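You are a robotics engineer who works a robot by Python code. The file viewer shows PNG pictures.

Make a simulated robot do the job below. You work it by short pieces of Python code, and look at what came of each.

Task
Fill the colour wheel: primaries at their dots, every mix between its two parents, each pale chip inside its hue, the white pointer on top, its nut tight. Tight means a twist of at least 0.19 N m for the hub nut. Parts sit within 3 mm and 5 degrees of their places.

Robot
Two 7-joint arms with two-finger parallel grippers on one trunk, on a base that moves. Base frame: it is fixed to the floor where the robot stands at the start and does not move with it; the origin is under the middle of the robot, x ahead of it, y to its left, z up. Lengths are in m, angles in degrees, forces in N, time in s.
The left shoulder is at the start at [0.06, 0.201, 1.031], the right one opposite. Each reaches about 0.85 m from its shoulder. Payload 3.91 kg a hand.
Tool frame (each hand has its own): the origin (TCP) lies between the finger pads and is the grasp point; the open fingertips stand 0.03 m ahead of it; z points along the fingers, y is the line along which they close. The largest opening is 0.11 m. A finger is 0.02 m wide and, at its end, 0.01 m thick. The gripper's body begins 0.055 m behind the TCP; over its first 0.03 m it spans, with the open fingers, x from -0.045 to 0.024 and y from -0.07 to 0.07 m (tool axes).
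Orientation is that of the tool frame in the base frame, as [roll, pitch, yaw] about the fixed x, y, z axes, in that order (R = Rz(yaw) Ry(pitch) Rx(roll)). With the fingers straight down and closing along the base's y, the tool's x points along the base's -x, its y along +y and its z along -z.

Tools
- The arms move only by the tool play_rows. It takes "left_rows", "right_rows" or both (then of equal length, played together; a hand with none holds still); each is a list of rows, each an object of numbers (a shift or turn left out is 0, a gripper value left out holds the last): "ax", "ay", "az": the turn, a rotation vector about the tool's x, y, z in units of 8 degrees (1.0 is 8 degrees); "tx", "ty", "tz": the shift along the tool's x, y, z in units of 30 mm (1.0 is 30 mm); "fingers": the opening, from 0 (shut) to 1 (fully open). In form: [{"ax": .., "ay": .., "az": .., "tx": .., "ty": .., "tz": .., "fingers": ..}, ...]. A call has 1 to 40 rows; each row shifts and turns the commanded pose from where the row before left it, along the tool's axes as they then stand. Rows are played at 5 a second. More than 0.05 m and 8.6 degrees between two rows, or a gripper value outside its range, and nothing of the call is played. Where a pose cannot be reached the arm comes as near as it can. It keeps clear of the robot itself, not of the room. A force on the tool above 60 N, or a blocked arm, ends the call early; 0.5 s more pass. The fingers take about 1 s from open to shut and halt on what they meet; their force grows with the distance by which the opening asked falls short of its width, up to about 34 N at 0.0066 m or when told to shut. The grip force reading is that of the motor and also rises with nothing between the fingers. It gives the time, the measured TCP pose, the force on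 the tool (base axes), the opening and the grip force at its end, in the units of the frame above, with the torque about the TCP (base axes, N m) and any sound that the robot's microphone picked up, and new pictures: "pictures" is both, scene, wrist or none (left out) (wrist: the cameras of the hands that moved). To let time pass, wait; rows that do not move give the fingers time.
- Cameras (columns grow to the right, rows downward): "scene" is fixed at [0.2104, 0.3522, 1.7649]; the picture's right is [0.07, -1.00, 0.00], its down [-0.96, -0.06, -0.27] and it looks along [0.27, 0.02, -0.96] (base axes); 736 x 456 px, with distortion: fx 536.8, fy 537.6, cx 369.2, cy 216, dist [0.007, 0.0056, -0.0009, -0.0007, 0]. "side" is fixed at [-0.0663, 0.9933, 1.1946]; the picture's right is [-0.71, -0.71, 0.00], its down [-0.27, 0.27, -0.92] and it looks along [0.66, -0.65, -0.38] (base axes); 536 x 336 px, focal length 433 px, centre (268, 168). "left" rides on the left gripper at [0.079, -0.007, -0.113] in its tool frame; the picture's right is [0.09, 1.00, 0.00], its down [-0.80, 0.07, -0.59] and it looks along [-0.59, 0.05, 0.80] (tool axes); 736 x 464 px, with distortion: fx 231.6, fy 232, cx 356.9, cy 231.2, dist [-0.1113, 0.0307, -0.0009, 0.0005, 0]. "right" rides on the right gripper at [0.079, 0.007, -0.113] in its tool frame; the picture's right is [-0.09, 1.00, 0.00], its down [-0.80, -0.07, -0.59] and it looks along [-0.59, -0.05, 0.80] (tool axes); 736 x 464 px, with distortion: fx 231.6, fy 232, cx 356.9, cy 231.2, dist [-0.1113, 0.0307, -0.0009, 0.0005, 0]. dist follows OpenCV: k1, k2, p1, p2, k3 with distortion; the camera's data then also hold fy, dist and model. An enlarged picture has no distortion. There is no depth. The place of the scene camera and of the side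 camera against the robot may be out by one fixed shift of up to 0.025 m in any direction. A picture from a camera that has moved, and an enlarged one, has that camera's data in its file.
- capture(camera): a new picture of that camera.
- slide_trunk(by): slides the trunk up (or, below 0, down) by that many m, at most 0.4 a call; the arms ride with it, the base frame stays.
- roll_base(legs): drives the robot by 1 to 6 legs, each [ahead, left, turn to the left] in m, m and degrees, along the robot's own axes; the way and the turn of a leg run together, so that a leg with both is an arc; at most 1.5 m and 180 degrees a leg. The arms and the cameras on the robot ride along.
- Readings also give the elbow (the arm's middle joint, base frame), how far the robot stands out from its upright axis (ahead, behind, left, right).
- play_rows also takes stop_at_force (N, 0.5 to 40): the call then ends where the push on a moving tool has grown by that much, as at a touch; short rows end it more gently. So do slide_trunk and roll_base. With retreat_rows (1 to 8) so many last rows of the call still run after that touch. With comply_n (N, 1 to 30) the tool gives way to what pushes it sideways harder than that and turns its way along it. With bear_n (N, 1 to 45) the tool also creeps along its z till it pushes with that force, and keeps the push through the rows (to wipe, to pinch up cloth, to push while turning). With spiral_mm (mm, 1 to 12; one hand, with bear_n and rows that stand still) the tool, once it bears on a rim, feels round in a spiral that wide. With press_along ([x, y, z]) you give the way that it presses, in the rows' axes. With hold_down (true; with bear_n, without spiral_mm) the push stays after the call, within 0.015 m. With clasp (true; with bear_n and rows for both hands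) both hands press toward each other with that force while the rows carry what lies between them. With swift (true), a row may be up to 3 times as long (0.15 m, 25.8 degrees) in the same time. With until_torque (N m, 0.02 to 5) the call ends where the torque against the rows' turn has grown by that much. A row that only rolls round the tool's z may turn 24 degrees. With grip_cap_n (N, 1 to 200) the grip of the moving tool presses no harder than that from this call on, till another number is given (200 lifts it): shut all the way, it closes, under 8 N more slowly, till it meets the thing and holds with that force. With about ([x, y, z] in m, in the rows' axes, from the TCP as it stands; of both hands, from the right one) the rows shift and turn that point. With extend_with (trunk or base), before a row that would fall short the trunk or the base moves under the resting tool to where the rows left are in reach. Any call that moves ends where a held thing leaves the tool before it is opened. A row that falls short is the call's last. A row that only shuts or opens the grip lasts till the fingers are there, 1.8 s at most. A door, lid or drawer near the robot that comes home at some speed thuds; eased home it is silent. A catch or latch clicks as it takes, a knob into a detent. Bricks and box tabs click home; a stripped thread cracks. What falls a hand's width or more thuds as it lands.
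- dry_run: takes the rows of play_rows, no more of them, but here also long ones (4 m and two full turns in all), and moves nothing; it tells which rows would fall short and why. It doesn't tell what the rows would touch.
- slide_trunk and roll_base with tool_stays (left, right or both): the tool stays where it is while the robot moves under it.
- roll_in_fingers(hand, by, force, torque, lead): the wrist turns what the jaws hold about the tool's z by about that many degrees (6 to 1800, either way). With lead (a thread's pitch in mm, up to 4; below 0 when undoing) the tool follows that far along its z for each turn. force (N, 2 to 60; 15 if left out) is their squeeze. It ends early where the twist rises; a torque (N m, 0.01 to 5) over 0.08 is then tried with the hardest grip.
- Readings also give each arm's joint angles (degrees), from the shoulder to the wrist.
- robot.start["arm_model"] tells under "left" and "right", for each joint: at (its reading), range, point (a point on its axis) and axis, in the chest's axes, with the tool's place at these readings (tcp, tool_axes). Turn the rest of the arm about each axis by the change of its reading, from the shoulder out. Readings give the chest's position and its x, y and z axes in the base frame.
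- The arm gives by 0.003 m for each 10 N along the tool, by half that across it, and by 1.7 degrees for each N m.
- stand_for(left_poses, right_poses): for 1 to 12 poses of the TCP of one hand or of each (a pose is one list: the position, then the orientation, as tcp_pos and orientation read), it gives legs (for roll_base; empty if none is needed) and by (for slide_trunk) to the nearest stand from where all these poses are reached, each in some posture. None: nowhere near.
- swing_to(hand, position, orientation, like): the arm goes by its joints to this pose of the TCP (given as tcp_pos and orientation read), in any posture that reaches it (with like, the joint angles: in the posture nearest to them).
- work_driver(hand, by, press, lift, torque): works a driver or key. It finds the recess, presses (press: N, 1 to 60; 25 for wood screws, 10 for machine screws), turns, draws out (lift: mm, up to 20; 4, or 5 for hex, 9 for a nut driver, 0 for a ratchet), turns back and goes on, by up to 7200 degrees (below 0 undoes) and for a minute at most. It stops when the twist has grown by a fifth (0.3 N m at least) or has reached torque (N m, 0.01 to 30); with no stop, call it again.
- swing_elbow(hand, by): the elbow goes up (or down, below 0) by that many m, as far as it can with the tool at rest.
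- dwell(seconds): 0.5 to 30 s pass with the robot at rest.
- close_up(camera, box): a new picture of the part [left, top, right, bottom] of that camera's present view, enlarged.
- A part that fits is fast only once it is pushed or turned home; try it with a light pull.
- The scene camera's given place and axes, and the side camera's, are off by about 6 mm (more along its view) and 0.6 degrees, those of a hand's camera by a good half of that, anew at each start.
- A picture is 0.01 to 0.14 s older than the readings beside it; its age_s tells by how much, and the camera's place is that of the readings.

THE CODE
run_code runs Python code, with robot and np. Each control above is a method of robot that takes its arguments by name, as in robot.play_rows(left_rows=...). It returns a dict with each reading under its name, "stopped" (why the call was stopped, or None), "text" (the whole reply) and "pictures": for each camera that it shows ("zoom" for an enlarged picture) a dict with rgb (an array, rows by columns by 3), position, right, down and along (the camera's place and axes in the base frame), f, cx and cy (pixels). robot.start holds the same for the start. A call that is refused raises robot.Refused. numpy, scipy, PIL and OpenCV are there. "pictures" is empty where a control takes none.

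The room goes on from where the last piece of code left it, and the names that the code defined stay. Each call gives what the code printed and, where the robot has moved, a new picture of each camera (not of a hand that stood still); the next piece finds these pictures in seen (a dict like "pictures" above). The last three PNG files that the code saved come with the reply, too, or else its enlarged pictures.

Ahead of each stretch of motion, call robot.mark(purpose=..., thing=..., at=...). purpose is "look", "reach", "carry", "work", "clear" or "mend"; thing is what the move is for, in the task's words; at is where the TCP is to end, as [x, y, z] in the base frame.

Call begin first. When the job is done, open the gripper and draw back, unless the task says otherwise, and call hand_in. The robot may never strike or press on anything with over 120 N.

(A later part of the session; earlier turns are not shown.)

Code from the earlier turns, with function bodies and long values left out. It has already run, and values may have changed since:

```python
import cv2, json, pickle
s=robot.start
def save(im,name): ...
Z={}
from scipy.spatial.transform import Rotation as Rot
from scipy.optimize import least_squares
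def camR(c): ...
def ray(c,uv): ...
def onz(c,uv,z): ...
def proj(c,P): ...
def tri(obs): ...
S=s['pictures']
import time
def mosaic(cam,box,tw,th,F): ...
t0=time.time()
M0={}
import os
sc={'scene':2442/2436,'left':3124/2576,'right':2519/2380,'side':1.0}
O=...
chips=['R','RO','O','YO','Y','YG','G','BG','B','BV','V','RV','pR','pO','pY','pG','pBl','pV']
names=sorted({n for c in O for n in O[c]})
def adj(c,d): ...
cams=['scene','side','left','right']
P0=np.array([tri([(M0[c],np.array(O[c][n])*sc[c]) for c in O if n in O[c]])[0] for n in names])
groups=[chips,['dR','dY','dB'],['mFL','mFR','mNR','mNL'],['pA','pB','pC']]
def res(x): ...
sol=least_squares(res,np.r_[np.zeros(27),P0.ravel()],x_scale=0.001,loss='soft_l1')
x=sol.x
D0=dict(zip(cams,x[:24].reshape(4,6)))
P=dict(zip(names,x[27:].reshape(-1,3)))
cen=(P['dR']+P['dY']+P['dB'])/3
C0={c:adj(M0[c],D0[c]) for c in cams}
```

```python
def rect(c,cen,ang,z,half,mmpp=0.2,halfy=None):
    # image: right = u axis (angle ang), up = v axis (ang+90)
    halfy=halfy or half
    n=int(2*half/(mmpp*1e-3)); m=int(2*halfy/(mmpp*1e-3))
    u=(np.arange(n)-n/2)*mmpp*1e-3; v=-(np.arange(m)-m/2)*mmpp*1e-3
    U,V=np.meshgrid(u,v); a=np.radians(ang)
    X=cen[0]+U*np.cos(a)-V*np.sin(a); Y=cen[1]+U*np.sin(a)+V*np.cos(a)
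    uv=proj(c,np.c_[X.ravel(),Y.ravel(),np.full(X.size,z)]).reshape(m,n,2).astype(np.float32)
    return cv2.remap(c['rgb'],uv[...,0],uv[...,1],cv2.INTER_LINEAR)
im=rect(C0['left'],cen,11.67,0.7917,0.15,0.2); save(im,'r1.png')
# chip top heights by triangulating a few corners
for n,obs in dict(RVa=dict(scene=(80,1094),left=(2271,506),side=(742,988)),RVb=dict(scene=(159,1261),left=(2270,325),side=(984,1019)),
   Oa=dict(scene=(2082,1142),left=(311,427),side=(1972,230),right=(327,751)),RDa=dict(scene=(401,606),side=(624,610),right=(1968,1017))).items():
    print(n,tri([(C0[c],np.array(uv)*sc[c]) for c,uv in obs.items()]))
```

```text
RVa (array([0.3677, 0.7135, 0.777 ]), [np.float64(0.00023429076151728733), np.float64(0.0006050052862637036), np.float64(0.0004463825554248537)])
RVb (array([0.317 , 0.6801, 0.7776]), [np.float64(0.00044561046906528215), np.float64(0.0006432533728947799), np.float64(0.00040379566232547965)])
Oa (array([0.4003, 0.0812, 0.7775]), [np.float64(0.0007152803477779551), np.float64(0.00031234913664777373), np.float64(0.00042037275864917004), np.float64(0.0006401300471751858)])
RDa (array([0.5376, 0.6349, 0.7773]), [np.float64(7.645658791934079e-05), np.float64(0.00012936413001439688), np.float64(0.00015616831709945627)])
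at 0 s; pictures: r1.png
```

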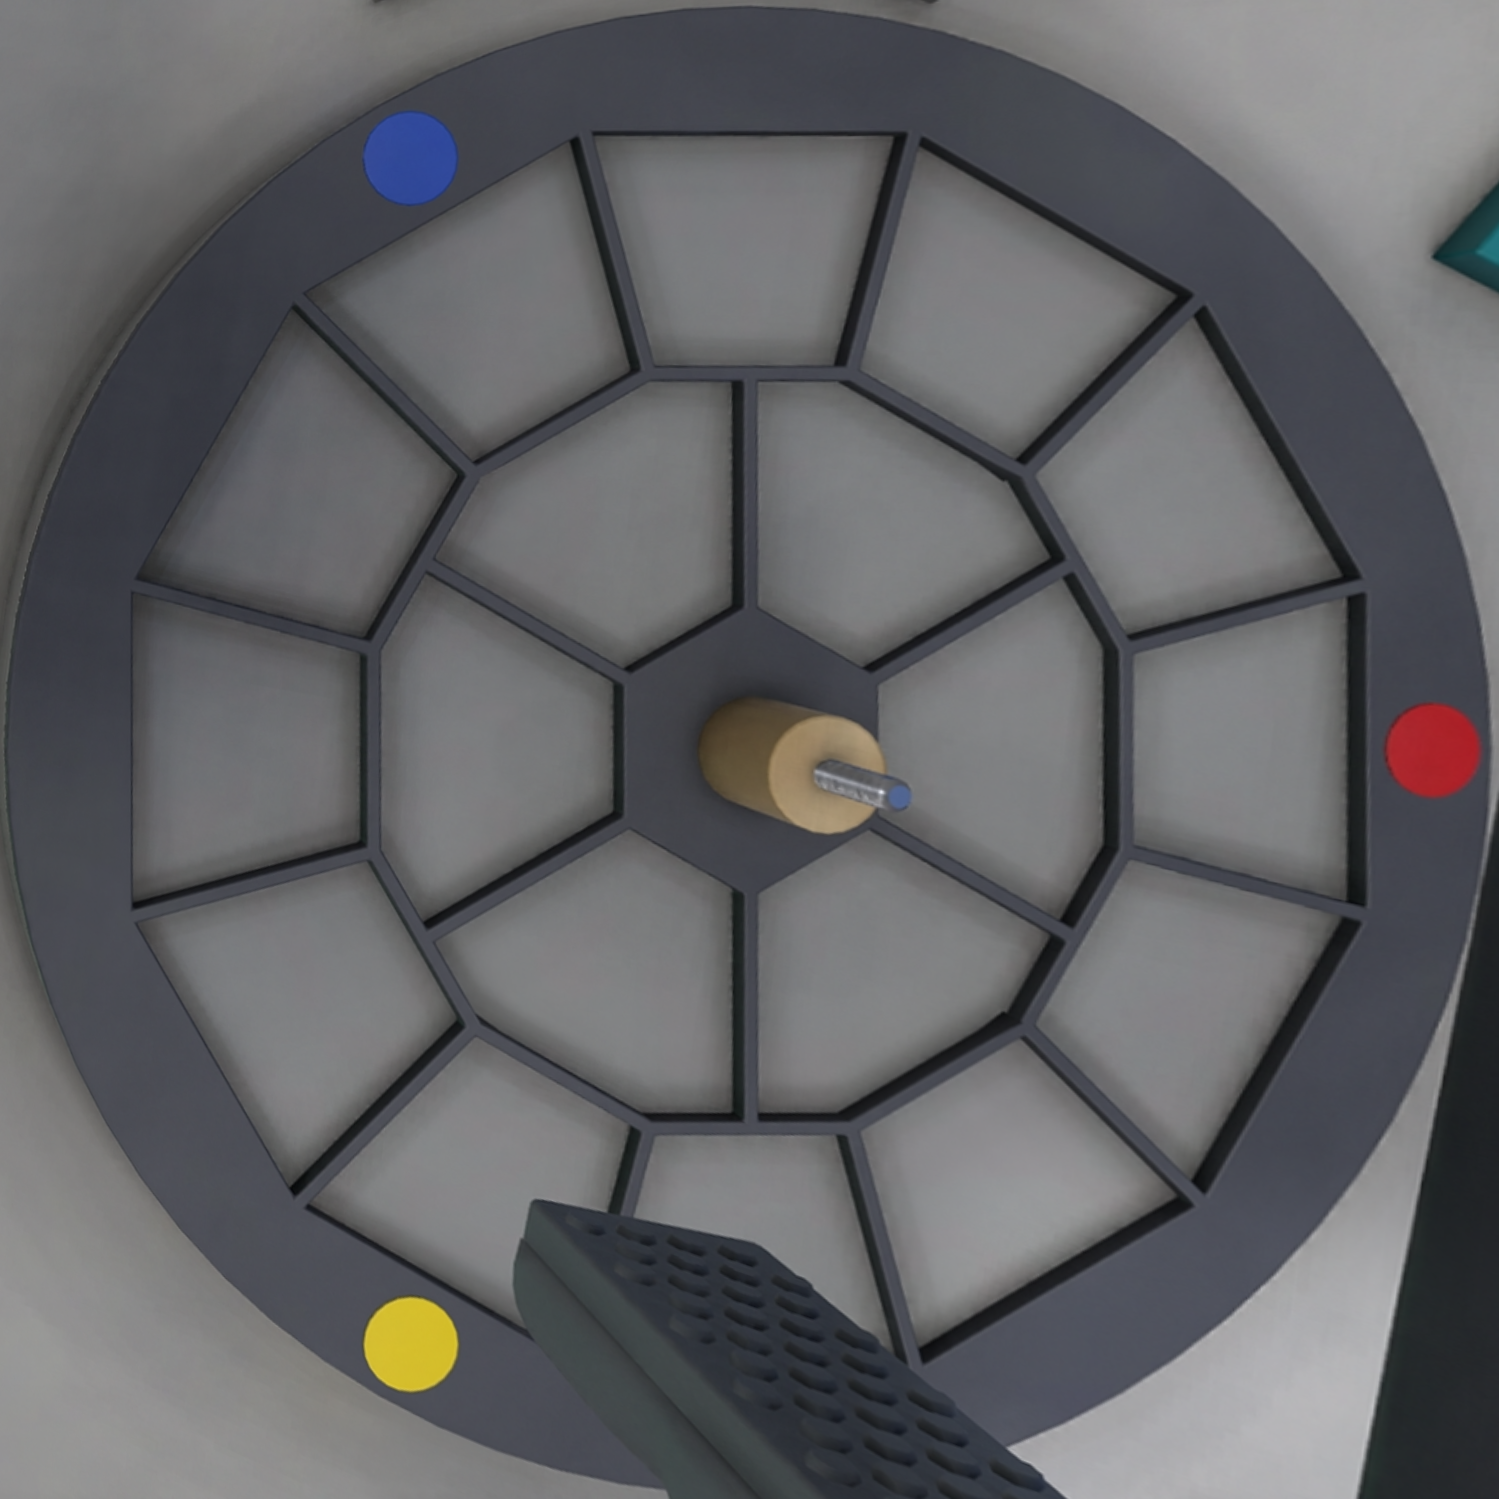

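View /workdir/runs/start0/r1.png

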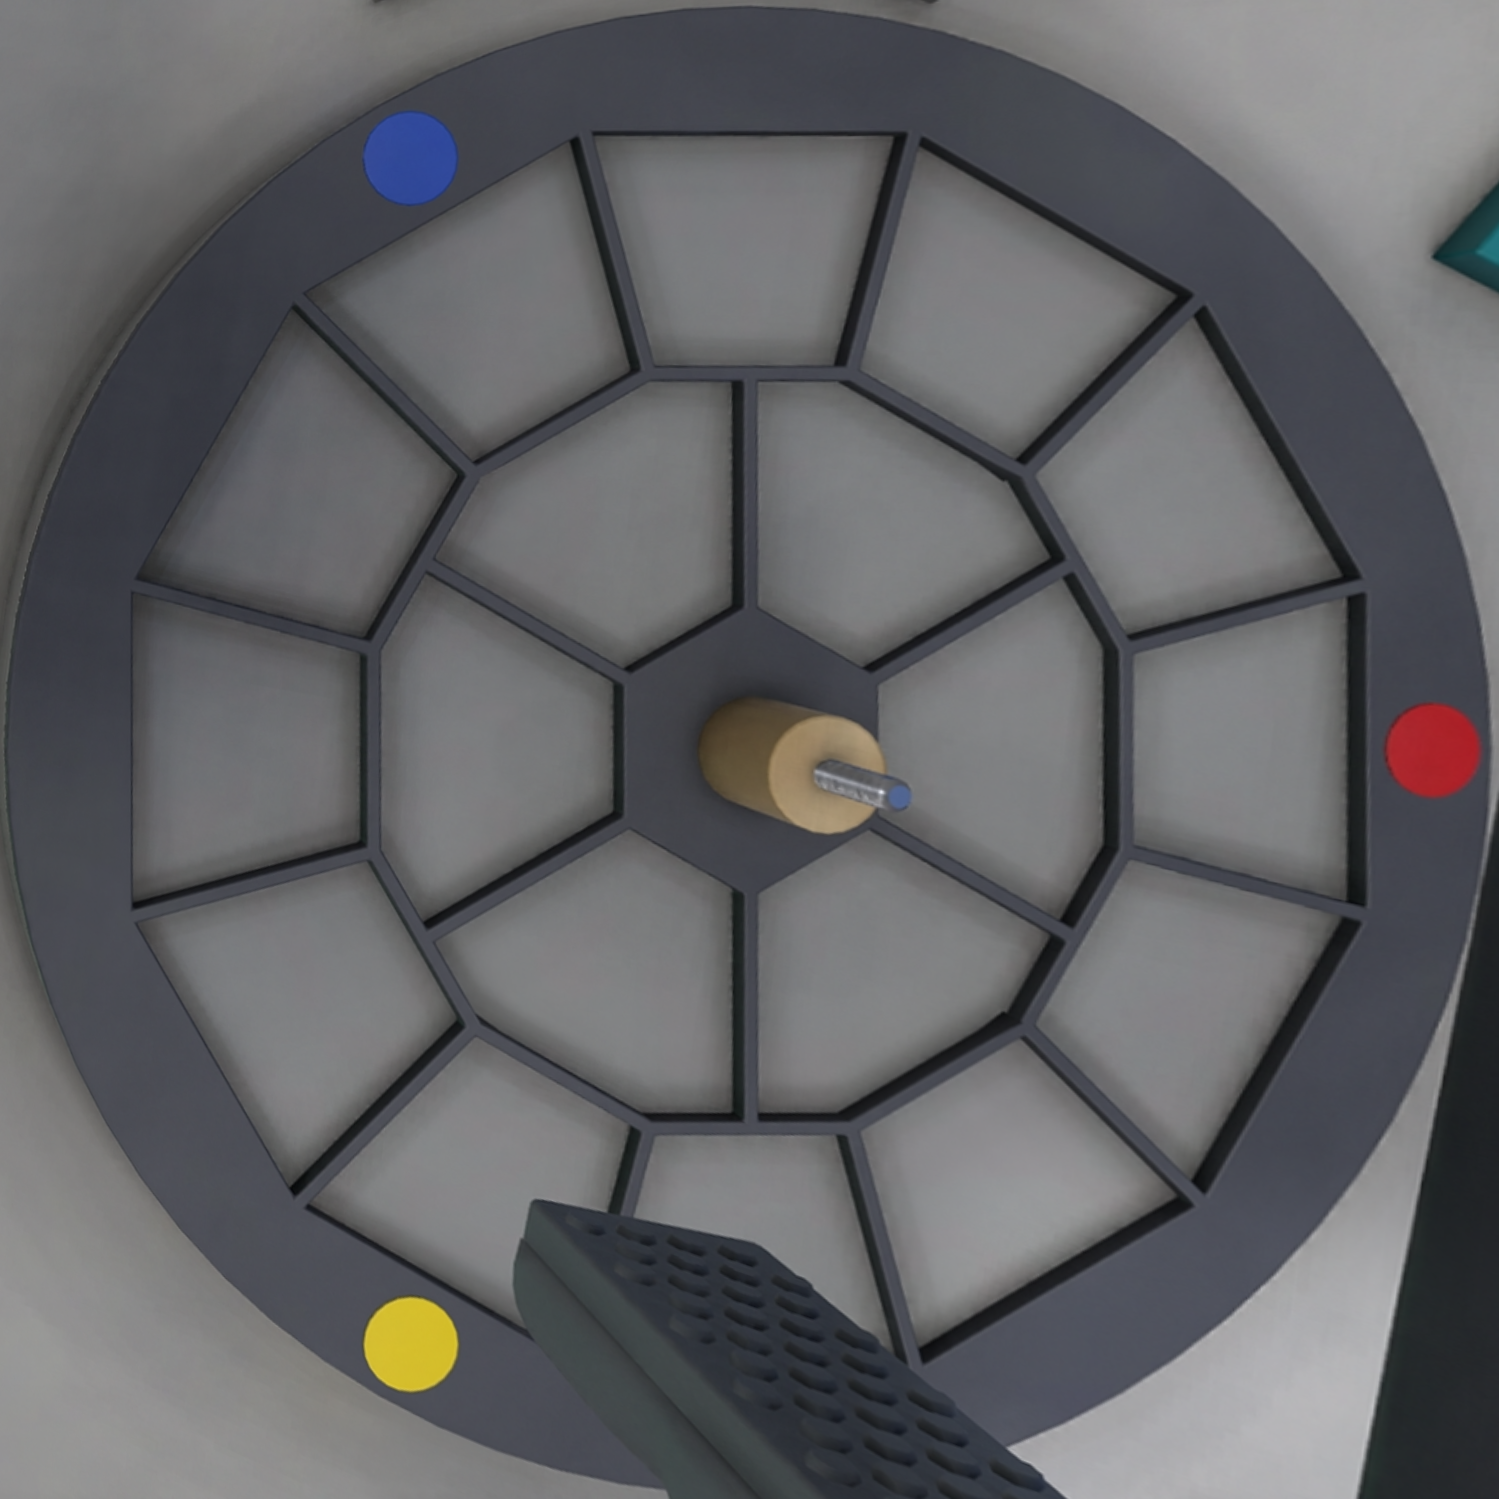

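```python
from scipy.ndimage import map_coordinates, gaussian_filter1d
def R2(a):
    a=np.radians(a); return np.array([[np.cos(a),-np.sin(a)],[np.sin(a),np.cos(a)]])
def Rz(a): return Rot.from_euler('z',a,degrees=True).as_matrix()
def poly_from_lines(L):
    out=[]
    for i in range(len(L)):
        a1,d1=L[i-1]; a2,d2=L[i]
        A=np.array([[np.cos(np.radians(a1)),np.sin(np.radians(a1))],[np.cos(np.radians(a2)),np.sin(np.radians(a2))]])
        out.append(np.linalg.solve(A,[d1,d2]))
    return np.array(out)   # CCW; edge i runs out[i]->out[i+1]
def outer_poly(r0,r1,s): return poly_from_lines([(0,r1),(105,-s),(180,-r0),(255,-s)])
def inner_poly(r0,r1,s,r2=None):
    r2=r1 if r2 is None else r2
    return poly_from_lines([(0,r1),(30,r2),(120,-s),(180,-r0),(240,-s),(330,r2)])
def sample(c,P):
    uv=proj(c,P); h,w=c['rgb'].shape[:2]
    ok=(uv[:,0]>2)&(uv[:,0]<w-3)&(uv[:,1]>2)&(uv[:,1]<h-3)
    v=np.stack([map_coordinates(c['rgb'][...,k],[uv[:,1],uv[:,0]],order=1,output=np.float32,mode='nearest') for k in range(3)],-1)
    return v,uv,ok
def detect(c,Pts,Nrm,w,mode,col=None,step=0.00005,sig=3,thr=None):
    # search along Nrm (outward) about Pts; mode 'floor': light inside, dark outside; 'chip': coloured inside
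    t=np.arange(-w,w+1e-9,step)
    Q=Pts[:,None,:]+t[None,:,None]*Nrm[:,None,:]
    v,uv,ok=sample(c,Q.reshape(-1,3)); v=v.reshape(len(Pts),len(t),3); ok=ok.reshape(len(Pts),len(t)).all(1)
    if mode=='floor' or mode=='light': f=v.mean(-1)
    elif mode=='dark': f=-v.mean(-1)
    else:
        ch=np.array(col,float)-np.mean(col); ch/=np.linalg.norm(ch); f=v@ch
    g=-gaussian_filter1d(f,sig,axis=1,order=1,mode='nearest')
    k=g.argmax(1); n=np.arange(len(Pts))
    if mode=='chip':
        for i in n:
            gi=g[i]; pk=np.where((gi[1:-1]>=gi[:-2])&(gi[1:-1]>gi[2:])&(gi[1:-1]>0.4*gi.max()))[0]
            if len(pk): k[i]=pk[-1]+1
    ok&=(k>1)&(k<len(t)-2); k=k.clip(1,len(t)-2)
    a,b,d=g[n,k-1],g[n,k],g[n,k+1]; off=0.5*(a-d)/np.minimum(a-2*b+d,-1e-9)
    tt=t[k]+off.clip(-1,1)*step
    m=int(0.0005/step); fi=f[n,(k-m).clip(0)]; fo=f[n,(k+m).clip(0,len(t)-1)]
    vi=v[n,(k-m).clip(0)]; vo=v[n,(k+m).clip(0,len(t)-1)]
    if mode=='floor':
        ok&=(fi-fo>18)&(np.ptp(vi,axis=1)<0.16*fi)&(np.ptp(vo,axis=1)<30)&(fo<0.8*fi)
    elif mode=='chip':
        ok&=(fi-fo>(thr or 10))&(fo<0.6*fi+3)
    else: ok&=(fi-fo>(thr or 15))
    return proj(c,Pts+tt[:,None]*Nrm),ok,tt
def edge_samples(poly,n,marg=0.15):
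    idx=[];fr=[]
    for i in range(len(poly)):
        L=np.linalg.norm(poly[(i+1)%len(poly)]-poly[i]); m=max(3,int(n*L/0.04))
        idx+=[i]*m; fr+=list(np.linspace(marg,1-marg,m))
    return np.array(idx),np.array(fr)
def edge_pts(poly,idx,fr):
    a=poly[idx]; b=poly[(idx+1)%len(poly)]; T=(b-a)/np.linalg.norm(b-a,axis=1,keepdims=True)
    return a+(b-a)*fr[:,None],np.c_[T[:,1],-T[:,0]]
def line_res(c,uv,Pts,Nrm,Up=None):
    # distance (m, across the ray) between the ray and the edge line
    Up=np.array([0,0,1.]) if Up is None else Up
    T=np.cross(Up,Nrm); d=ray(c,uv); m=np.cross(T,d); m/=np.linalg.norm(m,axis=1,keepdims=True)
    return np.sum((Pts-np.array(c['position']))*m,1)
WS=dict(o0=0.0767,o1=0.1235,s=0.0015,i0=0.0255,i1=0.0738,dep=0.004)
def wheel_model(W,ws,sel=None,n=6):
    # returns points on top plane, normals, pocket id
    Pp=[];Nn=[];ids=[]
    for kind,poly,K in(('o',outer_poly(ws['o0'],ws['o1'],ws['s']),12),('i',inner_poly(ws['i0'],ws['i1'],ws['s']),6)):
        key=(kind,n)
        if key not in _es: _es[key]=edge_samples(poly,n)
        p,nn=edge_pts(poly,*_es[key])
        for k in range(K):
            R=R2(W[3]+k*360/K); Pp.append(p@R.T+W[:2]); Nn.append(nn@R.T); ids+=[k if kind=='o' else 12+k]*len(p)
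    Pp=np.vstack(Pp);Nn=np.vstack(Nn)
    return np.c_[Pp,np.full(len(Pp),W[2])],np.c_[Nn,np.zeros(len(Nn))],np.array(ids)
_es={}
def wheel_detect(c,W,ws,w,n=6,filled=()):
    Pp,Nn,ids=wheel_model(W,ws,n=n)
    v=np.array(c['position'])-Pp; sl=-(v*Nn).sum(1)/v[:,2]   # >0: wall visible
    vis=sl>0
    Pp[:,2]-=vis*ws['dep']
    uv,ok,tt=detect(c,Pp,Nn,w,'floor')
    ok&=~np.isin(ids,filled)&(np.abs(sl)>0.03)
    return dict(uv=uv[ok],sel=np.where(ok)[0],vis=vis[ok],n=n,tt=tt[ok])
def wheel_res(c,W,ws,det,model=None):
    Pp,Nn,_=model if model is not None else wheel_model(W,ws,n=det['n'])
    Pp=Pp[det['sel']].copy(); Pp[:,2]-=det['vis']*ws['dep']
    return line_res(c,det['uv'],Pp,Nn[det['sel']])
W=np.array([cen[0],cen[1],0.7914,11.67])
for c in cams:
    d=wheel_detect(C0[c],W,WS,0.0012); r=wheel_res(C0[c],W,WS,d)
    print(c,len(r),np.median(np.abs(r))*1000,np.median(d['tt'][d['vis']])*1000,np.median(d['tt'][~d['vis']])*1000)
# chip directions (outward axis) from scene picture: outer-edge top corners
oe=dict(G=((95,425),(283,424)),pY=((436,403),(556,386)),BG=((664,325),(808,421)),YO=((1098,139),(925,177)),pO=((1316,320),(1436,321)),Y=((1580,157),(1598,320)),pG=((1943,226),(1919,124)),B=((1654,481),(1832,443)),
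 pV=((140,616),(254,655)),R=((401,606),(589,619)),V=((1861,546),(1694,617)),pR=((2000,655),(2123,665)),BV=((1751,953),(1929,888)),RO=((2115,711),(2026,865)),YG=((1797,1201),(1977,1135)),O=((2082,1142),(2275,1122)),RV=((80,1094),(159,1261)),pBl=((495,1356),(622,1346)))
ZT=0.7772; ZM=0.7669
CH={}
for n in chips:
    a,b=onz(C0['scene'],np.array(oe[n])*sc['scene'],ZT)[:,:2]; T=(b-a)/np.linalg.norm(b-a); N=np.array([T[1],-T[0]])
    if N@(a-P[n][:2])<0: N=-N
    CH[n]=np.array([*P[n][:2],np.degrees(np.arctan2(N[1],N[0]))])
    print(n,CH[n],'knob to outer edge',round(N@(a-P[n][:2])*1000,1),'len',round(np.linalg.norm(b-a)*1000,1),'lateral',round(T@((a+b)/2-P[n][:2])*1000,1))
ims=[rect(C0['scene'],CH[n][:2],CH[n][2]-270,ZT,0.04,0.1) for n in('R','pO')]
save(np.hstack(ims),'r2.png')
```

```text
scene 228 0.05870384235985571 -0.05122725276696842 -0.03776557276869612
side 416 0.3452799317480715 -0.7525564997940826 0.47835616159136124
left 408 0.15435694794620203 0.09191388405961122 -0.22937565967731796
right 441 0.3228818004845091 -0.45022632866603207 0.34680429959880454
R [   0.5659    0.6051 -179.8422] knob to outer edge 28.3 len 62.4 lateral 1.2
RO [ 0.5038  0.0594 62.1344] knob to outer edge 28.9 len 61.7 lateral 0.9
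O [   0.4333    0.0556 -169.7463] knob to outer edge 28.2 len 61.8 lateral -0.8
YO [ 0.6889  0.44   18.0165] knob to outer edge 27.9 len 61.0 lateral 0.1
Y [ 0.7052  0.2208 98.1169] knob to outer edge 29.1 len 61.1 lateral 0.8
YG [   0.4129    0.1542 -155.7838] knob to outer edge 28.2 len 61.5 lateral -0.2
G [   0.6243    0.7189 -175.3373] knob to outer edge 28.3 len 63.0 lateral 1.5
BG [  0.6539   0.5204 149.2369] knob to outer edge 28.7 len 60.9 lateral 0.9
B [   0.6493    0.2022 -162.8948] knob to outer edge 28.2 len 61.7 lateral -0.8
BV [   0.4917    0.1705 -155.4417] knob to outer edge 27.9 len 62.2 lateral -0.2
V [ 0.556   0.1683 28.1474] knob to outer edge 28.1 len 61.8 lateral 0.6
RV [  0.358    0.6726 123.5053] knob to outer edge 28.5 len 60.6 lateral -0.2
pR [  0.5905   0.0875 179.3982] knob to outer edge 30.4 len 40.3 lateral -0.6
pO [   0.6945    0.3222 -176.183 ] knob to outer edge 30.3 len 40.7 lateral -0.0
pY [   0.6443    0.6225 -166.8865] knob to outer edge 30.7 len 40.5 lateral 1.8
pG [  0.7259   0.1629 -77.1362] knob to outer edge 30.4 len 39.0 lateral 0.3
pBl [   0.3298    0.5567 -171.1915] knob to outer edge 31.3 len 39.3 lateral -0.1
pV [  0.5516   0.6941 164.9781] knob to outer edge 30.0 len 40.9 lateral 1.3
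at 0 s; pictures: r2.png
```

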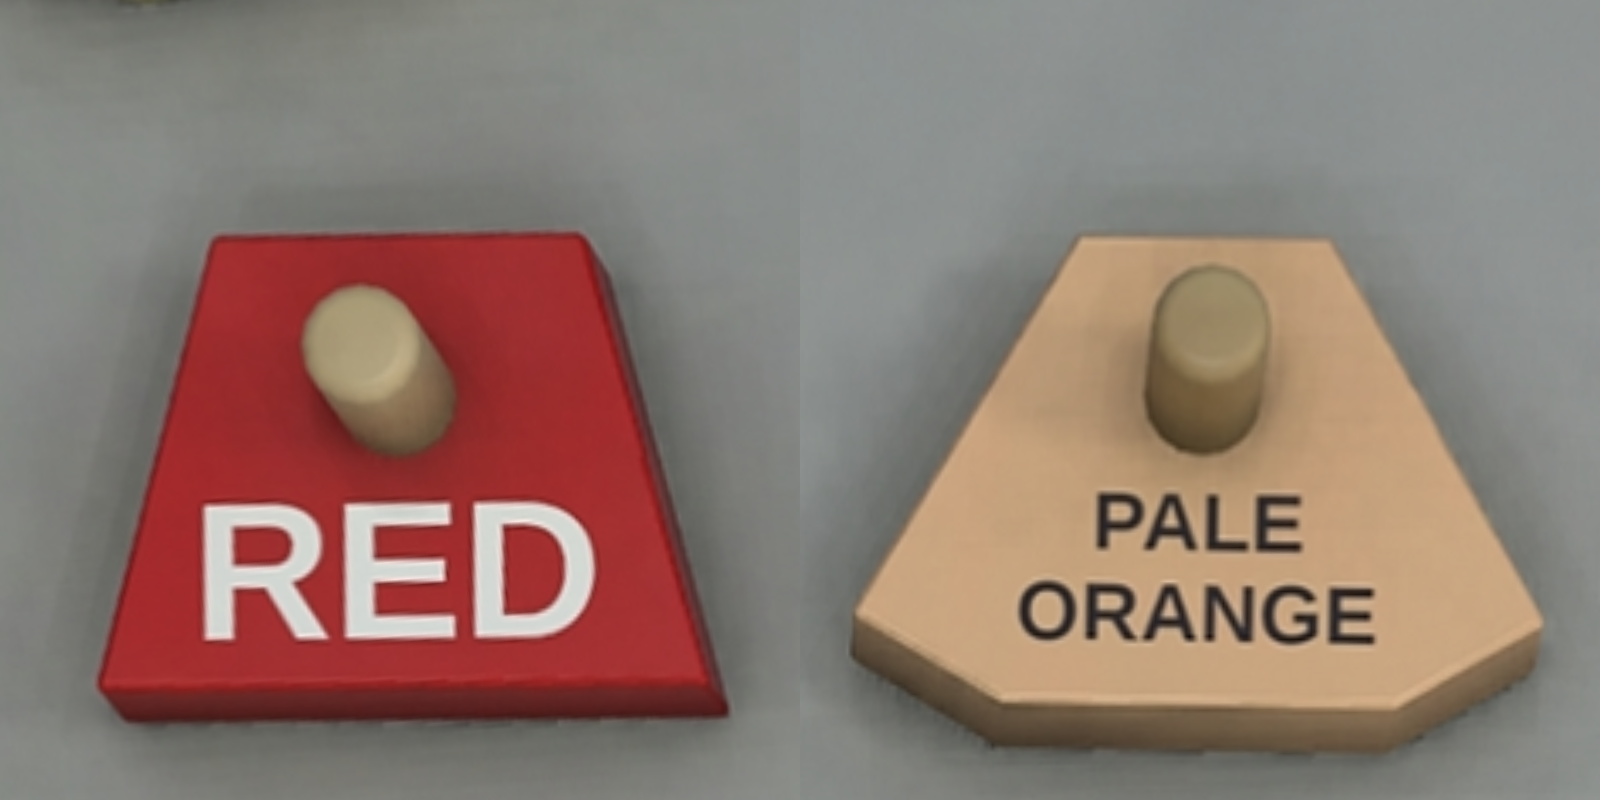

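```python
CS=dict(o0=0.0775,o1=0.1227,so=0.0023,ko=0.0941,i0=0.0263,i1=0.0730,si=0.0023,ki=0.0426,th=0.0102)
def chip_poly(n,cs):
    if n[0]=='p': return inner_poly(cs['i0'],cs['i1'],cs['si'])-[cs['ki'],0]
    return outer_poly(cs['o0'],cs['o1'],cs['so'])-[cs['ko'],0]
def chip_model(n,pose,zt,cs,m=10,tilt=None):
    poly=chip_poly(n,cs); key=('c',n[0]=='p',m)
    if key not in _es: _es[key]=edge_samples(poly,m,0.12)
    p,nn=edge_pts(poly,*_es[key]); R=Rz(pose[2])
    if tilt is not None: R=Rot.from_rotvec([tilt[0],tilt[1],0]).as_matrix()@R
    return np.c_[p,np.zeros(len(p))]@R.T+[pose[0],pose[1],zt], np.c_[nn,np.zeros(len(p))]@R.T, R[:,2]
def chip_col(c,n,pose,zt,tilt=None):
    Pp,Nn,_=chip_model(n,pose,zt,CS,tilt=tilt); v,uv,ok=sample(c,Pp-0.003*Nn)
    v=v[ok]
    if len(v)<5: return None
    sat=np.ptp(v,axis=1); v=v[sat>=np.percentile(sat,60)]
    return np.median(v,0)
BEV=0.0003
def chip_detect(c,n,pose,zt,cs,w,m=10,tilt=None,col=None,thr=None):
    Pp,Nn,up=chip_model(n,pose,zt,cs,m,tilt)
    v=np.array(c['position'])-Pp; vis=(v*Nn).sum(1)>0
    Pp=Pp-(vis*(cs['th']-2*BEV)+BEV)[:,None]*up
    col=chip_col(c,n,pose,zt,tilt) if col is None else col
    if col is None or np.ptp(col)<25: return None
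    uv,ok,tt=detect(c,Pp,Nn,w,'chip',col,thr=thr)
    if ok.sum()<6: return None
    return dict(uv=uv[ok],sel=np.where(ok)[0],vis=vis[ok],m=m,tt=tt[ok])
def chip_res(c,n,pose,zt,cs,det,tilt=None):
    Pp,Nn,up=chip_model(n,pose,zt,cs,det['m'],tilt)
    Pp=Pp[det['sel']]-(det['vis']*(cs['th']-2*BEV)+BEV)[:,None]*up
    return line_res(c,det['uv'],Pp,Nn[det['sel']],up)
seenby={'scene':chips,'side':[n for n in chips if n not in('pG','pO','BV')],'left':['O','YG','BV','RO','pR','pBl','RV'],'right':['O','YG','RO','pR','YO','BG','R','pY','G','pV']}
wk=['o0','o1','s','i0','i1','dep']; ck=['o0','o1','so','i0','i1','si','th']
def unpack(x):
    D=x[:24].reshape(4,6); sh=x[24:27]; W=x[27:31]*[1,1,1,57.3]; ws=dict(zip(wk,x[31:37])); cs=dict(CS); cs.update(zip(ck,x[37:44])); zt=x[44]; zk=x[45]; cs['ko'],cs['ki']=x[46:48]
    ch={n:v*[1,1,57.3] for n,v in zip(chips,x[48:].reshape(-1,3))}
    return D,sh,W,ws,cs,zt,zk,ch
x=np.r_[np.ravel([D0[c] for c in cams]),sol.x[24:27],W/[1,1,1,57.3],[WS[k] for k in wk],[CS[k] for k in ck],ZT,0.7921,CS['ko'],CS['ki'],np.ravel([CH[n]/[1,1,57.3] for n in chips])]
for it,w in enumerate([0.0022,0.0012]):
    D,sh,W,ws,cs,zt,zk,ch=unpack(x)
    cc={c:adj(M0[c],d) for c,d in zip(cams,D)}
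    wd={c:wheel_detect(cc[c],W,ws,min(w,0.0015)) for c in cams}
    cd={(c,n):chip_detect(cc[c],n,ch[n],zt,cs,w) for c in cams for n in seenby[c]}
    def res2(x,parts=False):
        D,sh,W,ws,cs,zt,zk,ch=unpack(x); r=[];pp={}
        mod=wheel_model(W,ws)
        for c,d in zip(cams,D):
            k=adj(M0[c],d)
            r.append(wheel_res(k,W,ws,wd[c],mod)/0.00015); pp[c,'w']=r[-1]
            for n in seenby[c]:
                if cd[c,n] is not None: r.append(chip_res(k,n,ch[n],zt,cs,cd[c,n])/0.0002); pp[c,n]=r[-1]
            ns=[n for n in chips if n in O[c]]
            r.append(((proj(k,[[*ch[n][:2],zk] for n in ns])-np.array([O[c][n] for n in ns])*sc[c])/2).ravel()); pp[c,'k']=r[-1]
            if c in('scene','side'): r+=[(d[:3]-sh)/0.004,d[3:]/np.radians(0.4)]
            else: r+=[d[:3]/0.002,d[3:]/np.radians(0.22)]
        r.append(sh/0.015); r.append([(cs['o1']-ws['o1']+cs['o0']-ws['o0'])/1e-5,(cs['i1']-ws['i1']+cs['i0']-ws['i0'])/1e-5])
        return pp if parts else np.concatenate(r)
    t0=time.time(); so=least_squares(res2,x,x_scale=0.001,loss='soft_l1',max_nfev=8); x=so.x; print(time.time()-t0,np.median(np.abs(so.fun)))
D,sh,W,ws,cs,zt,zk,ch=unpack(x)
for c,d in zip(cams,D): print(c,d[:3]*1000,np.degrees(d[3:]))
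print(W,zt,zk); print({k:round(v*1000,2) for k,v in ws.items()}); print({k:round(v*1000,2) for k,v in cs.items()})
for n in chips: print(n,ch[n],(ch[n]-CH[n])*[1000,1000,1])
print({k:(len(v),round(float(np.median(np.abs(v))),2)) for k,v in res2(x,True).items()})
```

```text
7.599689483642578 0.5487151187986521
11.9605073928833 0.3049990724304785
scene [ -8.9815  -1.2054 -12.1915] [-0.0347 -0.0139  0.4487]
side [  5.1943 -20.2109  -9.095 ] [ 0.418  -0.2559  0.178 ]
left [ 0.8477 -4.0461 -1.9319] [-0.2412 -0.2289 -0.1526]
right [ 0.5313 11.4993  3.5715] [-0.0319 -0.0868 -0.0426]
[ 0.4742  0.3762  0.8032 11.627 ] 0.7899414849577258 0.8039733088113045
{'o0': np.float64(74.57), 'o1': np.float64(119.84), 's': np.float64(1.4), 'i0': np.float64(24.73), 'i1': np.float64(71.73), 'dep': np.float64(4.2)}
{'o0': np.float64(75.46), 'o1': np.float64(119.27), 'so': np.float64(2.2), 'ko': np.float64(91.59), 'i0': np.float64(25.45), 'i1': np.float64(71.02), 'si': np.float64(2.13), 'ki': np.float64(41.56), 'th': np.float64(10.22)}
R [   0.5593    0.5972 -179.3416] [-6.6179 -7.9517  0.5006]
RO [ 0.4986  0.0681 62.7003] [-5.1926  8.7378  0.5658]
O [   0.4302    0.0645 -170.1857] [-3.1034  8.9308 -0.4394]
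YO [ 0.6787  0.4373 17.8795] [-10.2572  -2.6999  -0.137 ]
Y [ 0.6942  0.2243 98.9457] [-10.9917   3.5166   0.8288]
YG [   0.4106    0.1598 -156.4312] [-2.3251  5.5764 -0.6474]
G [   0.6163    0.7075 -175.085 ] [ -8.0025 -11.367    0.2524]
BG [  0.6447   0.515  149.4293] [-9.2349 -5.3344  0.1924]
B [   0.6398    0.2063 -163.5847] [-9.5299  4.0702 -0.69  ]
BV [   0.4868    0.1756 -155.8995] [-4.9239  5.0599 -0.4578]
V [ 0.5491  0.1735 28.4833] [-6.9188  5.184   0.3359]
RV [  0.3577   0.663  123.1413] [-0.3204 -9.569  -0.3639]
pR [  0.5827   0.095  179.4174] [-7.7976  7.4753  0.0191]
pO [   0.6838    0.3222 -177.3479] [-10.7022   0.0319  -1.1649]
pY [   0.6353    0.6141 -163.8799] [-8.9718 -8.3808  3.0066]
pG [  0.7141   0.1678 -76.9567] [-11.7336   4.8742   0.1795]
pBl [   0.3299    0.5507 -171.0362] [ 0.1685 -6.0743  0.1552]
pV [  0.5455   0.6834 163.9006] [ -6.1605 -10.6816  -1.0774]
{('scene', 'w'): (229, 0.27), ('scene', 'R'): (46, 0.16), ('scene', 'RO'): (46, 0.25), ('scene', 'O'): (43, 0.47), ('scene', 'YO'): (46, 0.22), ('scene', 'Y'): (46, 0.22), ('scene', 'YG'): (46, 0.53), ('scene', 'G'): (46, 0.22), ('scene', 'BG'): (46, 0.21), ('scene', 'B'): (46, 0.25), ('scene', 'BV'): (46, 0.43), ('scene', 'V'): (46, 0.39), ('scene', 'RV'): (46, 0.21), ('scene', 'pR'): (43, 0.28), ('scene', 'pO'): (43, 0.31), ('scene', 'pY'): (42, 0.28), ('scene', 'pG'): (27, 0.2), ('scene', 'pBl'): (43, 0.17), ('scene', 'pV'): (43, 0.23), ('scene', 'k'): (36, 0.24), ('side', 'w'): (446, 0.29), ('side', 'R'): (43, 0.13), ('side', 'RO'): (39, 0.42), ('side', 'O'): (35, 0.37), ('side', 'YO'): (42, 0.13), ('side', 'Y'): (40, 0.24), ('side', 'YG'): (31, 0.45), ('side', 'G'): (30, 0.21), ('side', 'BG'): (28, 0.56), ('side', 'B'): (37, 0.29), ('side', 'V'): (25, 0.33), ('side', 'RV'): (42, 0.26),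 ('side', 'pR'): (10, 0.7), ('side', 'pY'): (25, 0.32), ('side', 'pBl'): (41, 0.29), ('side', 'pV'): (26, 0.23), ('side', 'k'): (36, 0.41), ('left', 'w'): (404, 0.3), ('left', 'O'): (46, 0.38), ('left', 'YG'): (46, 0.27), ('left', 'BV'): (46, 0.28), ('left', 'RO'): (44, 0.39), ('left', 'pR'): (30, 0.29), ('left', 'pBl'): (43, 0.34), ('left', 'RV'): (46, 0.24), ('left', 'k'): (14, 1.57), ('right', 'w'): (439, 0.36), ('right', 'O'): (46, 0.47), ('right', 'YG'): (46, 0.33), ('right', 'RO'): (46, 0.38), ('right', 'pR'): (42, 0.3), ('right', 'YO'): (40, 0.35), ('right', 'BG'): (42, 1.31), ('right', 'R'): (43, 0.27), ('right', 'pY'): (21, 0.36), ('right', 'G'): (37, 0.39), ('right', 'pV'): (27, 0.51), ('right', 'k'): (22, 0.55)}
at 0 s; pictures: none, as the robot has not moved
```

```python
def line_res(c,uv,Pts,Nrm,Up=None):
    # angle (rad) between the ray and the edge line
    Up=np.array([0,0,1.]) if Up is None else Up
    T=np.cross(Up,Nrm); d=ray(c,uv); m=np.cross(T,d); m/=np.linalg.norm(m,axis=1,keepdims=True)
    v=Pts-np.array(c['position'])
    return np.sum(v*m,1)/np.linalg.norm(v,axis=1)
def rob(r): return np.sign(r)*np.sqrt(np.log1p(r*r))
sg=dict(scene=0.0003,side=0.0004,left=0.0007,right=0.0007)
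x=np.r_[np.ravel([D0[c] for c in cams]),sol.x[24:27],np.array([cen[0],cen[1],0.7914,11.67])/[1,1,1,57.3],[WS[k] for k in wk],[CS[k] for k in ck],ZT,0.7921,CS['ko'],CS['ki'],np.ravel([ np.r_[CH[n][:2],ch[n][2]]/[1,1,57.3] for n in chips])]
for it,w in enumerate([0.0018,0.001]):
    D,sh,W,ws,cs,zt,zk,ch=unpack(x)
    cc={c:adj(M0[c],d) for c,d in zip(cams,D)}
    wd={c:wheel_detect(cc[c],W,ws,min(w,0.0015)) for c in cams}
    cd={(c,n):chip_detect(cc[c],n,ch[n],zt,cs,w) for c in cams for n in seenby[c]}
    def res2(x,parts=False):
        D,sh,W,ws,cs,zt,zk,ch=unpack(x); r=[];pp={}
        mod=wheel_model(W,ws)
        for c,d in zip(cams,D):
            k=adj(M0[c],d)
            r.append(0.4*rob(wheel_res(k,W,ws,wd[c],mod)/sg[c])); pp[c,'w']=r[-1]
            for n in seenby[c]:
                if cd[c,n] is not None: r.append(0.4*rob(chip_res(k,n,ch[n],zt,cs,cd[c,n])/sg[c])); pp[c,n]=r[-1]
            ns=[n for n in chips if n in O[c]]
            r.append(((proj(k,[[*ch[n][:2],zk] for n in ns])-np.array([O[c][n] for n in ns])*sc[c])/2).ravel()); pp[c,'k']=r[-1]
            if c in('scene','side'): r+=[(d[:3]-sh)/0.004,d[3:]/np.radians(0.4)]
            else: r+=[d[:3]/0.002,d[3:]/np.radians(0.22)]
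        r.append(sh/0.015); r.append([(cs['o1']-ws['o1']+cs['o0']-ws['o0'])/1e-5,(cs['i1']-ws['i1']+cs['i0']-ws['i0'])/1e-5])
        return pp if parts else np.concatenate(r)
    t0=time.time(); so=least_squares(res2,x,x_scale=0.001,max_nfev=12); x=so.x; print(time.time()-t0,np.median(np.abs(so.fun)))
D,sh,W,ws,cs,zt,zk,ch=unpack(x)
for c,d in zip(cams,D): print(c,d[:3]*1000,np.degrees(d[3:]))
print(W,zt,zk); print({k:round(float(v)*1000,2) for k,v in ws.items()}); print({k:round(float(v)*1000,2) for k,v in cs.items()})
for n in chips: print(n,ch[n],(ch[n]-CH[n])*[1000,1000,1])
```

```text
20.184401273727417 0.07005880895853636
17.82272720336914 0.07004934541033223
scene [-12.3424  -1.4958   5.4   ] [-0.0284 -0.0145  0.4932]
side [-6.8143 -1.5167 -8.5444] [ 0.4261 -0.25    0.2249]
left [ 0.1765 -2.6396 -2.9503] [-0.2615 -0.196  -0.113 ]
right [-0.0096  2.6667  2.9787] [-0.042  -0.1241 -0.0275]
[ 0.4792  0.377   0.7918 11.6633] 0.7782108339322221 0.7925764923344555
{'o0': 76.84, 'o1': 123.5, 's': 1.45, 'i0': 25.5, 'i1': 73.92, 'dep': 4.32}
{'o0': 77.58, 'o1': 122.76, 'so': 2.21, 'ko': 94.16, 'i0': 26.22, 'i1': 73.2, 'si': 2.21, 'ki': 42.81, 'th': 10.5}
R [   0.5667    0.6048 -179.285 ] [ 0.802  -0.3332  0.5573]
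RO [ 0.5045  0.0594 62.9089] [0.7074 0.0918 0.7744]
O [   0.434     0.0558 -170.6311] [ 0.72    0.1868 -0.8848]
YO [ 0.6898  0.4401 17.9598] [ 0.8435  0.0908 -0.0567]
Y [ 0.706   0.2207 99.0987] [ 0.7729 -0.1672  0.9818]
YG [   0.4137    0.154  -156.2257] [ 0.8073 -0.2046 -0.4419]
G [   0.6254    0.7185 -175.009 ] [ 1.0566 -0.3283  0.3284]
BG [  0.6547   0.5202 149.4344] [ 0.8282 -0.1835  0.1975]
B [   0.6499    0.2021 -163.6661] [ 0.6163 -0.1273 -0.7713]
BV [   0.4923    0.1703 -155.7498] [ 0.5915 -0.2017 -0.3081]
V [ 0.5564  0.1682 28.4723] [ 0.4295 -0.127   0.3249]
RV [  0.3588   0.6724 122.9657] [ 0.7767 -0.2231 -0.5396]
pR [  0.5912   0.0873 179.4738] [ 0.6801 -0.1978  0.0756]
pO [   0.6952    0.3216 -177.128 ] [ 0.6932 -0.5757 -0.945 ]
pY [   0.645     0.6222 -164.0886] [ 0.7788 -0.2755  2.7979]
pG [  0.7266   0.1625 -76.9991] [ 0.7164 -0.4286  0.1371]
pBl [   0.3304    0.5566 -171.0395] [ 0.6129 -0.1     0.152 ]
pV [  0.5524   0.6936 163.9619] [ 0.7655 -0.4247 -1.0161]
at 0 s; pictures: none, as the robot has not moved
```

```python
WS=dict(ws); CS=dict(cs); W0=W.copy(); ZT0=zt; CH0={n:ch[n].copy() for n in chips}; C1={c:adj(M0[c],d) for c,d in zip(cams,D)}; D1=dict(zip(cams,D))
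def uvw(p): return (np.array(p)[:2]-W0[:2])@R2(W0[3])
Ss=adj(S['scene'],D1['scene']); Sr=adj(S['right'],D1['right']); Sl=adj(S['left'],D1['left'])
for nm,px,z in [('legL foot',(263,336),0),('legR foot',(481,307),0),('edge L',(171,334),0.764),('edge R',(579,280),0.764)]:
    p=onz(Ss,px,z)[0]; print(nm,p,uvw(p))
print('legs from right cam',[ (p,uvw(p)) for p in onz(C1['right'],np.array([(1088,228),(150,512)])*sc['right'],0)])
for z in(0.2,0.3): print('base',z,onz(Ss,[(440,361),(540,367),(412,385),(578,392)],z)[:,:2],onz(Sr,[(300,53),(370,48),(413,5),(258,5)],z)[:,:2])
slot=dict(R=0,RV=1,V=2,BV=3,B=4,BG=5,G=6,YG=7,Y=8,YO=9,O=10,RO=11,pR=0,pV=2,pBl=4,pG=6,pY=8,pO=10)
def wrap(a): return (a+180)%360-180
def slot_pose(n,W):
    a=W[3]+30*slot[n]; r=CS['ki'] if n[0]=='p' else CS['ko']
    return np.array([W[0]+r*np.cos(np.radians(a)),W[1]+r*np.sin(np.radians(a)),wrap(a)])
for n in chips: print(n,uvw(CH0[n]),uvw(slot_pose(n,W0)),round(wrap(slot_pose(n,W0)[2]-CH0[n][2]),1))
Lc=['R','G','RV','BG','YO','pV','pY','pBl']; Rc=['Y','B','O','V','RO','YG','BV','pR','pO','pG']
def po(p,z,psi): return [float(p[0]),float(p[1]),z,180,0,float(wrap(180+psi))]
lp=[po(CH0[n],0.81,11) for n in ['G','YO','RV','pBl','pY']]+[po(CH0[n],0.9,11) for n in ['G','YO']]+[po(slot_pose(n,W0),0.83,11) for n in['G','YO','R']]
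rp=[po(CH0[n],0.81,11) for n in ['Y','pG','pO','O','YG']]+[po(CH0[n],0.9,11) for n in ['Y','pO']]+[po(slot_pose(n,W0),0.83,11) for n in['V','BV','B','YG']]
print(robot.stand_for(left_poses=lp,right_poses=rp)['text'])
```

```text
legL foot [0.2729 0.6985 0.    ] [-0.1371  0.3565]
legR foot [ 0.4181 -0.0005  0.    ] [-0.1361 -0.3574]
edge L [0.2317 0.7166 0.764 ] [-0.1738  0.3826]
edge R [ 0.3875 -0.0321  0.764 ] [-0.1726 -0.3821]
legs from right cam [(array([0.2964, 0.7056, 0.    ]), array([-0.1127,  0.3587])), (array([0.4133, 0.0045, 0.    ]), array([-0.1399, -0.3515]))]
base 0.2 [[ 0.2333  0.1519]
 [ 0.2382 -0.1295]
 [ 0.1629  0.2273]
 [ 0.1792 -0.2339]] [[ 0.2315 -0.1413]
 [ 0.2411  0.0982]
 [ 0.138   0.2404]
 [ 0.0907 -0.2476]]
base 0.3 [[ 0.2311  0.1646]
 [ 0.2356 -0.0989]
 [ 0.1651  0.2352]
 [ 0.1804 -0.1967]] [[ 0.2383 -0.1214]
 [ 0.2469  0.0931]
 [ 0.1545  0.2205]
 [ 0.1122 -0.2165]]
R [0.1318 0.2054] [0.0942 0.    ] -169.1
RO [-0.0394 -0.3161] [ 0.0815 -0.0471] -81.2
O [-0.1092 -0.3055] [ 0.0471 -0.0815] 122.3
YO [0.219  0.0192] [ 0.     -0.0942] -96.3
Y [ 0.1905 -0.199 ] [-0.0471 -0.0815] 152.6
YG [-0.1093 -0.2052] [-0.0815 -0.0471] 17.9
G [0.2122 0.3049] [-0.0942  0.    ] 6.7
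BG [0.2008 0.1047] [-0.0815  0.0471] 12.2
B [ 0.1318 -0.2058] [-0.0471  0.0815] -64.7
BV [-0.029  -0.2051] [-0.      0.0942] -102.6
V [ 0.0334 -0.2202] [0.0471 0.0815] 43.2
RV [-0.0583  0.3136] [0.0815 0.0471] -81.3
pR [ 0.0511 -0.3064] [0.0428 0.    ] -167.8
pO [ 0.2003 -0.0979] [ 0.0214 -0.0371] 128.8
pY [0.212  0.2066] [-0.0214 -0.0371] 55.8
pG [ 0.1989 -0.2601] [-0.0428  0.    ] -91.3
pBl [-0.1094  0.206 ] [-0.0214  0.0371] -57.3
pV [0.1357 0.2953] [0.0214 0.0371] -92.3
legs: None
by: None
at 0 s; pictures: scene, side
```

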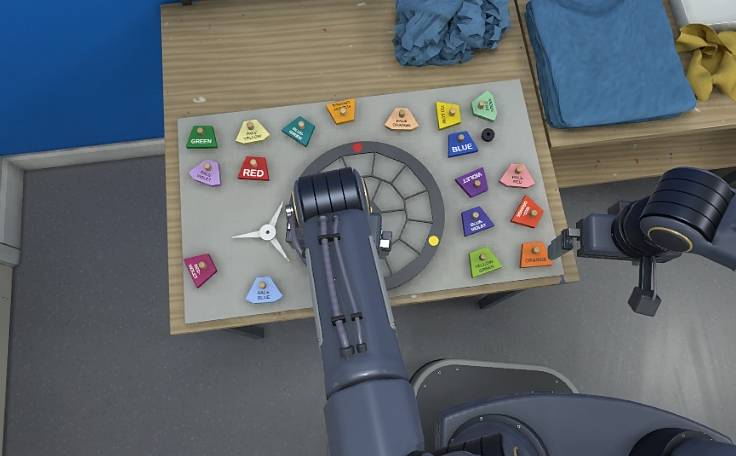

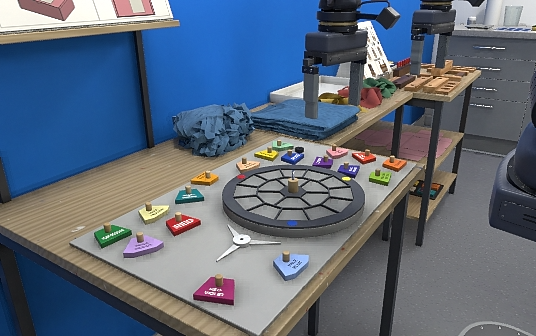

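```python
AM=s['arm_model']
def fk(h,q):
    m=AM[h]; R=np.eye(3); t=np.zeros(3); pts=[]; axs=[]
    for p,a,q0,qi in zip(m['point'],m['axis'],m['at'],q):
        p=np.array(p); a=np.array(a)/np.linalg.norm(a)
        pts.append(R@p+t); axs.append(R@a)
        Ri=Rot.from_rotvec(a*np.radians(qi-q0)).as_matrix()
        t=R@(p-Ri@p)+t; R=R@Ri
    return R@np.array(m['tcp'])+t, R@np.array(m['tool_axes']).T, np.array(pts), np.array(axs)
def Rdown(psi): return Rz(psi)@np.diag([-1.,1,-1])
def ik(h,p,R,q0,n=60):
    q=np.array(q0,float); rg=np.array(AM[h]['range']); mid=np.array(AM[h]['at']); 
    for i in range(n):
        t,Rc_,pts,axs=fk(h,q); e=np.r_[p-t,0.3*Rot.from_matrix(R@Rc_.T).as_rotvec()]
        J=np.vstack([np.cross(axs,t-pts).T,0.3*axs.T])
        Jp=J.T@np.linalg.inv(J@J.T+1e-4*np.eye(6)); dq=Jp@e
        g=np.radians(mid-q)*0.05; g[6]=0
        if i<n-15: dq+=(np.eye(7)-Jp@J)@g
        dq*=min(1,0.3/np.abs(dq).max()); q=np.clip(q+np.degrees(dq),rg[:,0]+2,rg[:,1]-2)
    return q,np.linalg.norm(e)
for h in('left','right'):
    q=np.array(AM[h]['at']); best=max(np.linalg.norm(fk(h,np.r_[q[:3],e,q[4:]])[2][5]-fk(h,q)[2][1]) for e in range(2,60))
    print(h,'max shoulder-wrist',best,[ (e,round(np.linalg.norm(fk(h,np.r_[q[:3],e,q[4:]])[2][5]-fk(h,q)[2][1]),3)) for e in (2,20,40,60,80,150)])
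for U in(-0.40,):
    print('U',U)
    for h,L in(('left',Lc),('right',Rc)):
        for n in L:
            out=[]
            for p,z in((uvw(CH0[n]),0.81),(uvw(slot_pose(n,W0)),0.83)):
                q,e=ik(h,np.array([p[0]-U,p[1],z-1.031]),Rdown(0),AM[h]['at']); out.append((np.round(q).astype(int).tolist(),round(e*1000,1)))
            print(h,n,out)
z1=robot.close_up(camera='side',box=[356,90,536,336])['pictures']['zoom']; z2=robot.close_up(camera='scene',box=[380,300,736,456])['pictures']['zoom']
save(z1['rgb'],'a1.png'); save(z2['rgb'],'a2.png')
```

```text
left max shoulder-wrist 0.6498785719945056 [(2, np.float64(0.65)), (20, np.float64(0.64)), (40, np.float64(0.611)), (60, np.float64(0.563)), (80, np.float64(0.498)), (150, np.float64(0.17))]
right max shoulder-wrist 0.6499416416475559 [(2, np.float64(0.65)), (20, np.float64(0.64)), (40, np.float64(0.611)), (60, np.float64(0.563)), (80, np.float64(0.498)), (150, np.float64(0.17))]
U -0.4
left R [([3, 51, 3, 87, -31, 47, 21], np.float64(0.0)), ([-18, 58, 9, 85, -34, 51, 48], np.float64(0.0))]
left G [([11, 59, 0, 60, -23, 59, 1], np.float64(0.0)), ([-24, 46, 15, 122, -49, 37, 82], np.float64(0.0))]
left RV [([17, 28, -6, 124, -39, 26, 14], np.float64(0.0)), ([-13, 53, 8, 92, -36, 48, 46], np.float64(0.0))]
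left BG [([-7, 65, 4, 64, -28, 58, 25], np.float64(0.0)), ([-18, 42, 13, 125, -50, 35, 76], np.float64(0.0))]
left YO [([-14, 74, 5, 50, -26, 65, 29], np.float64(0.0)), ([-30, 60, 14, 92, -38, 49, 68], np.float64(0.0))]
left pV [([11, 49, 0, 83, -27, 48, 7], np.float64(0.0)), ([-15, 49, 10, 105, -40, 43, 56], np.float64(0.0))]
left pY [([2, 61, 2, 63, -26, 58, 13], np.float64(0.0)), ([-25, 53, 13, 104, -41, 43, 70], np.float64(0.0))]
left pBl [([2, 30, -1, 138, -63, 22, 58], np.float64(0.0)), ([-17, 46, 11, 113, -44, 39, 64], np.float64(0.0))]
right Y [([6, 59, 10, 70, -35, 57, 20], np.float64(0.0)), ([-10, 41, 14, 122, -50, 37, 66], np.float64(0.0))]
right B [([7, 51, 9, 87, -37, 49, 25], np.float64(0.0)), ([-27, 57, 20, 102, -46, 47, 80], np.float64(0.0))]
right O [([18, 24, -6, 134, -50, 21, 23], np.float64(0.0)), ([-7, 48, 13, 103, -43, 45, 51], np.float64(0.0))]
right V [([8, 40, 6, 110, -42, 37, 32], np.float64(0.0)), ([-23, 63, 18, 85, -41, 54, 64], np.float64(0.0))]
right RO [([20, 30, -1, 121, -41, 29, 15], np.float64(0.0)), ([-9, 54, 14, 92, -41, 50, 50], np.float64(0.0))]
right YG [([4, 30, 2, 138, -65, 24, 61], np.float64(0.0)), ([-16, 43, 16, 125, -53, 37, 78], np.float64(0.0))]
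right BV [([6, 36, 5, 123, -49, 31, 43], np.float64(0.0)), ([-26, 61, 19, 92, -43, 51, 72], np.float64(0.0))]
right pR [([18, 39, 4, 103, -36, 39, 14], np.float64(0.0)), ([-15, 55, 16, 96, -43, 49, 60], np.float64(0.0))]
right pO [([-3, 66, 12, 64, -36, 60, 30], np.float64(0.0)), ([-12, 50, 15, 104, -45, 45, 60], np.float64(0.0))]
right pG [([11, 58, 9, 67, -33, 58, 12], np.float64(0.0)), ([-19, 49, 17, 113, -48, 42, 74], np.float64(0.0))]
at 0 s; pictures: a1.png, a2.png
```

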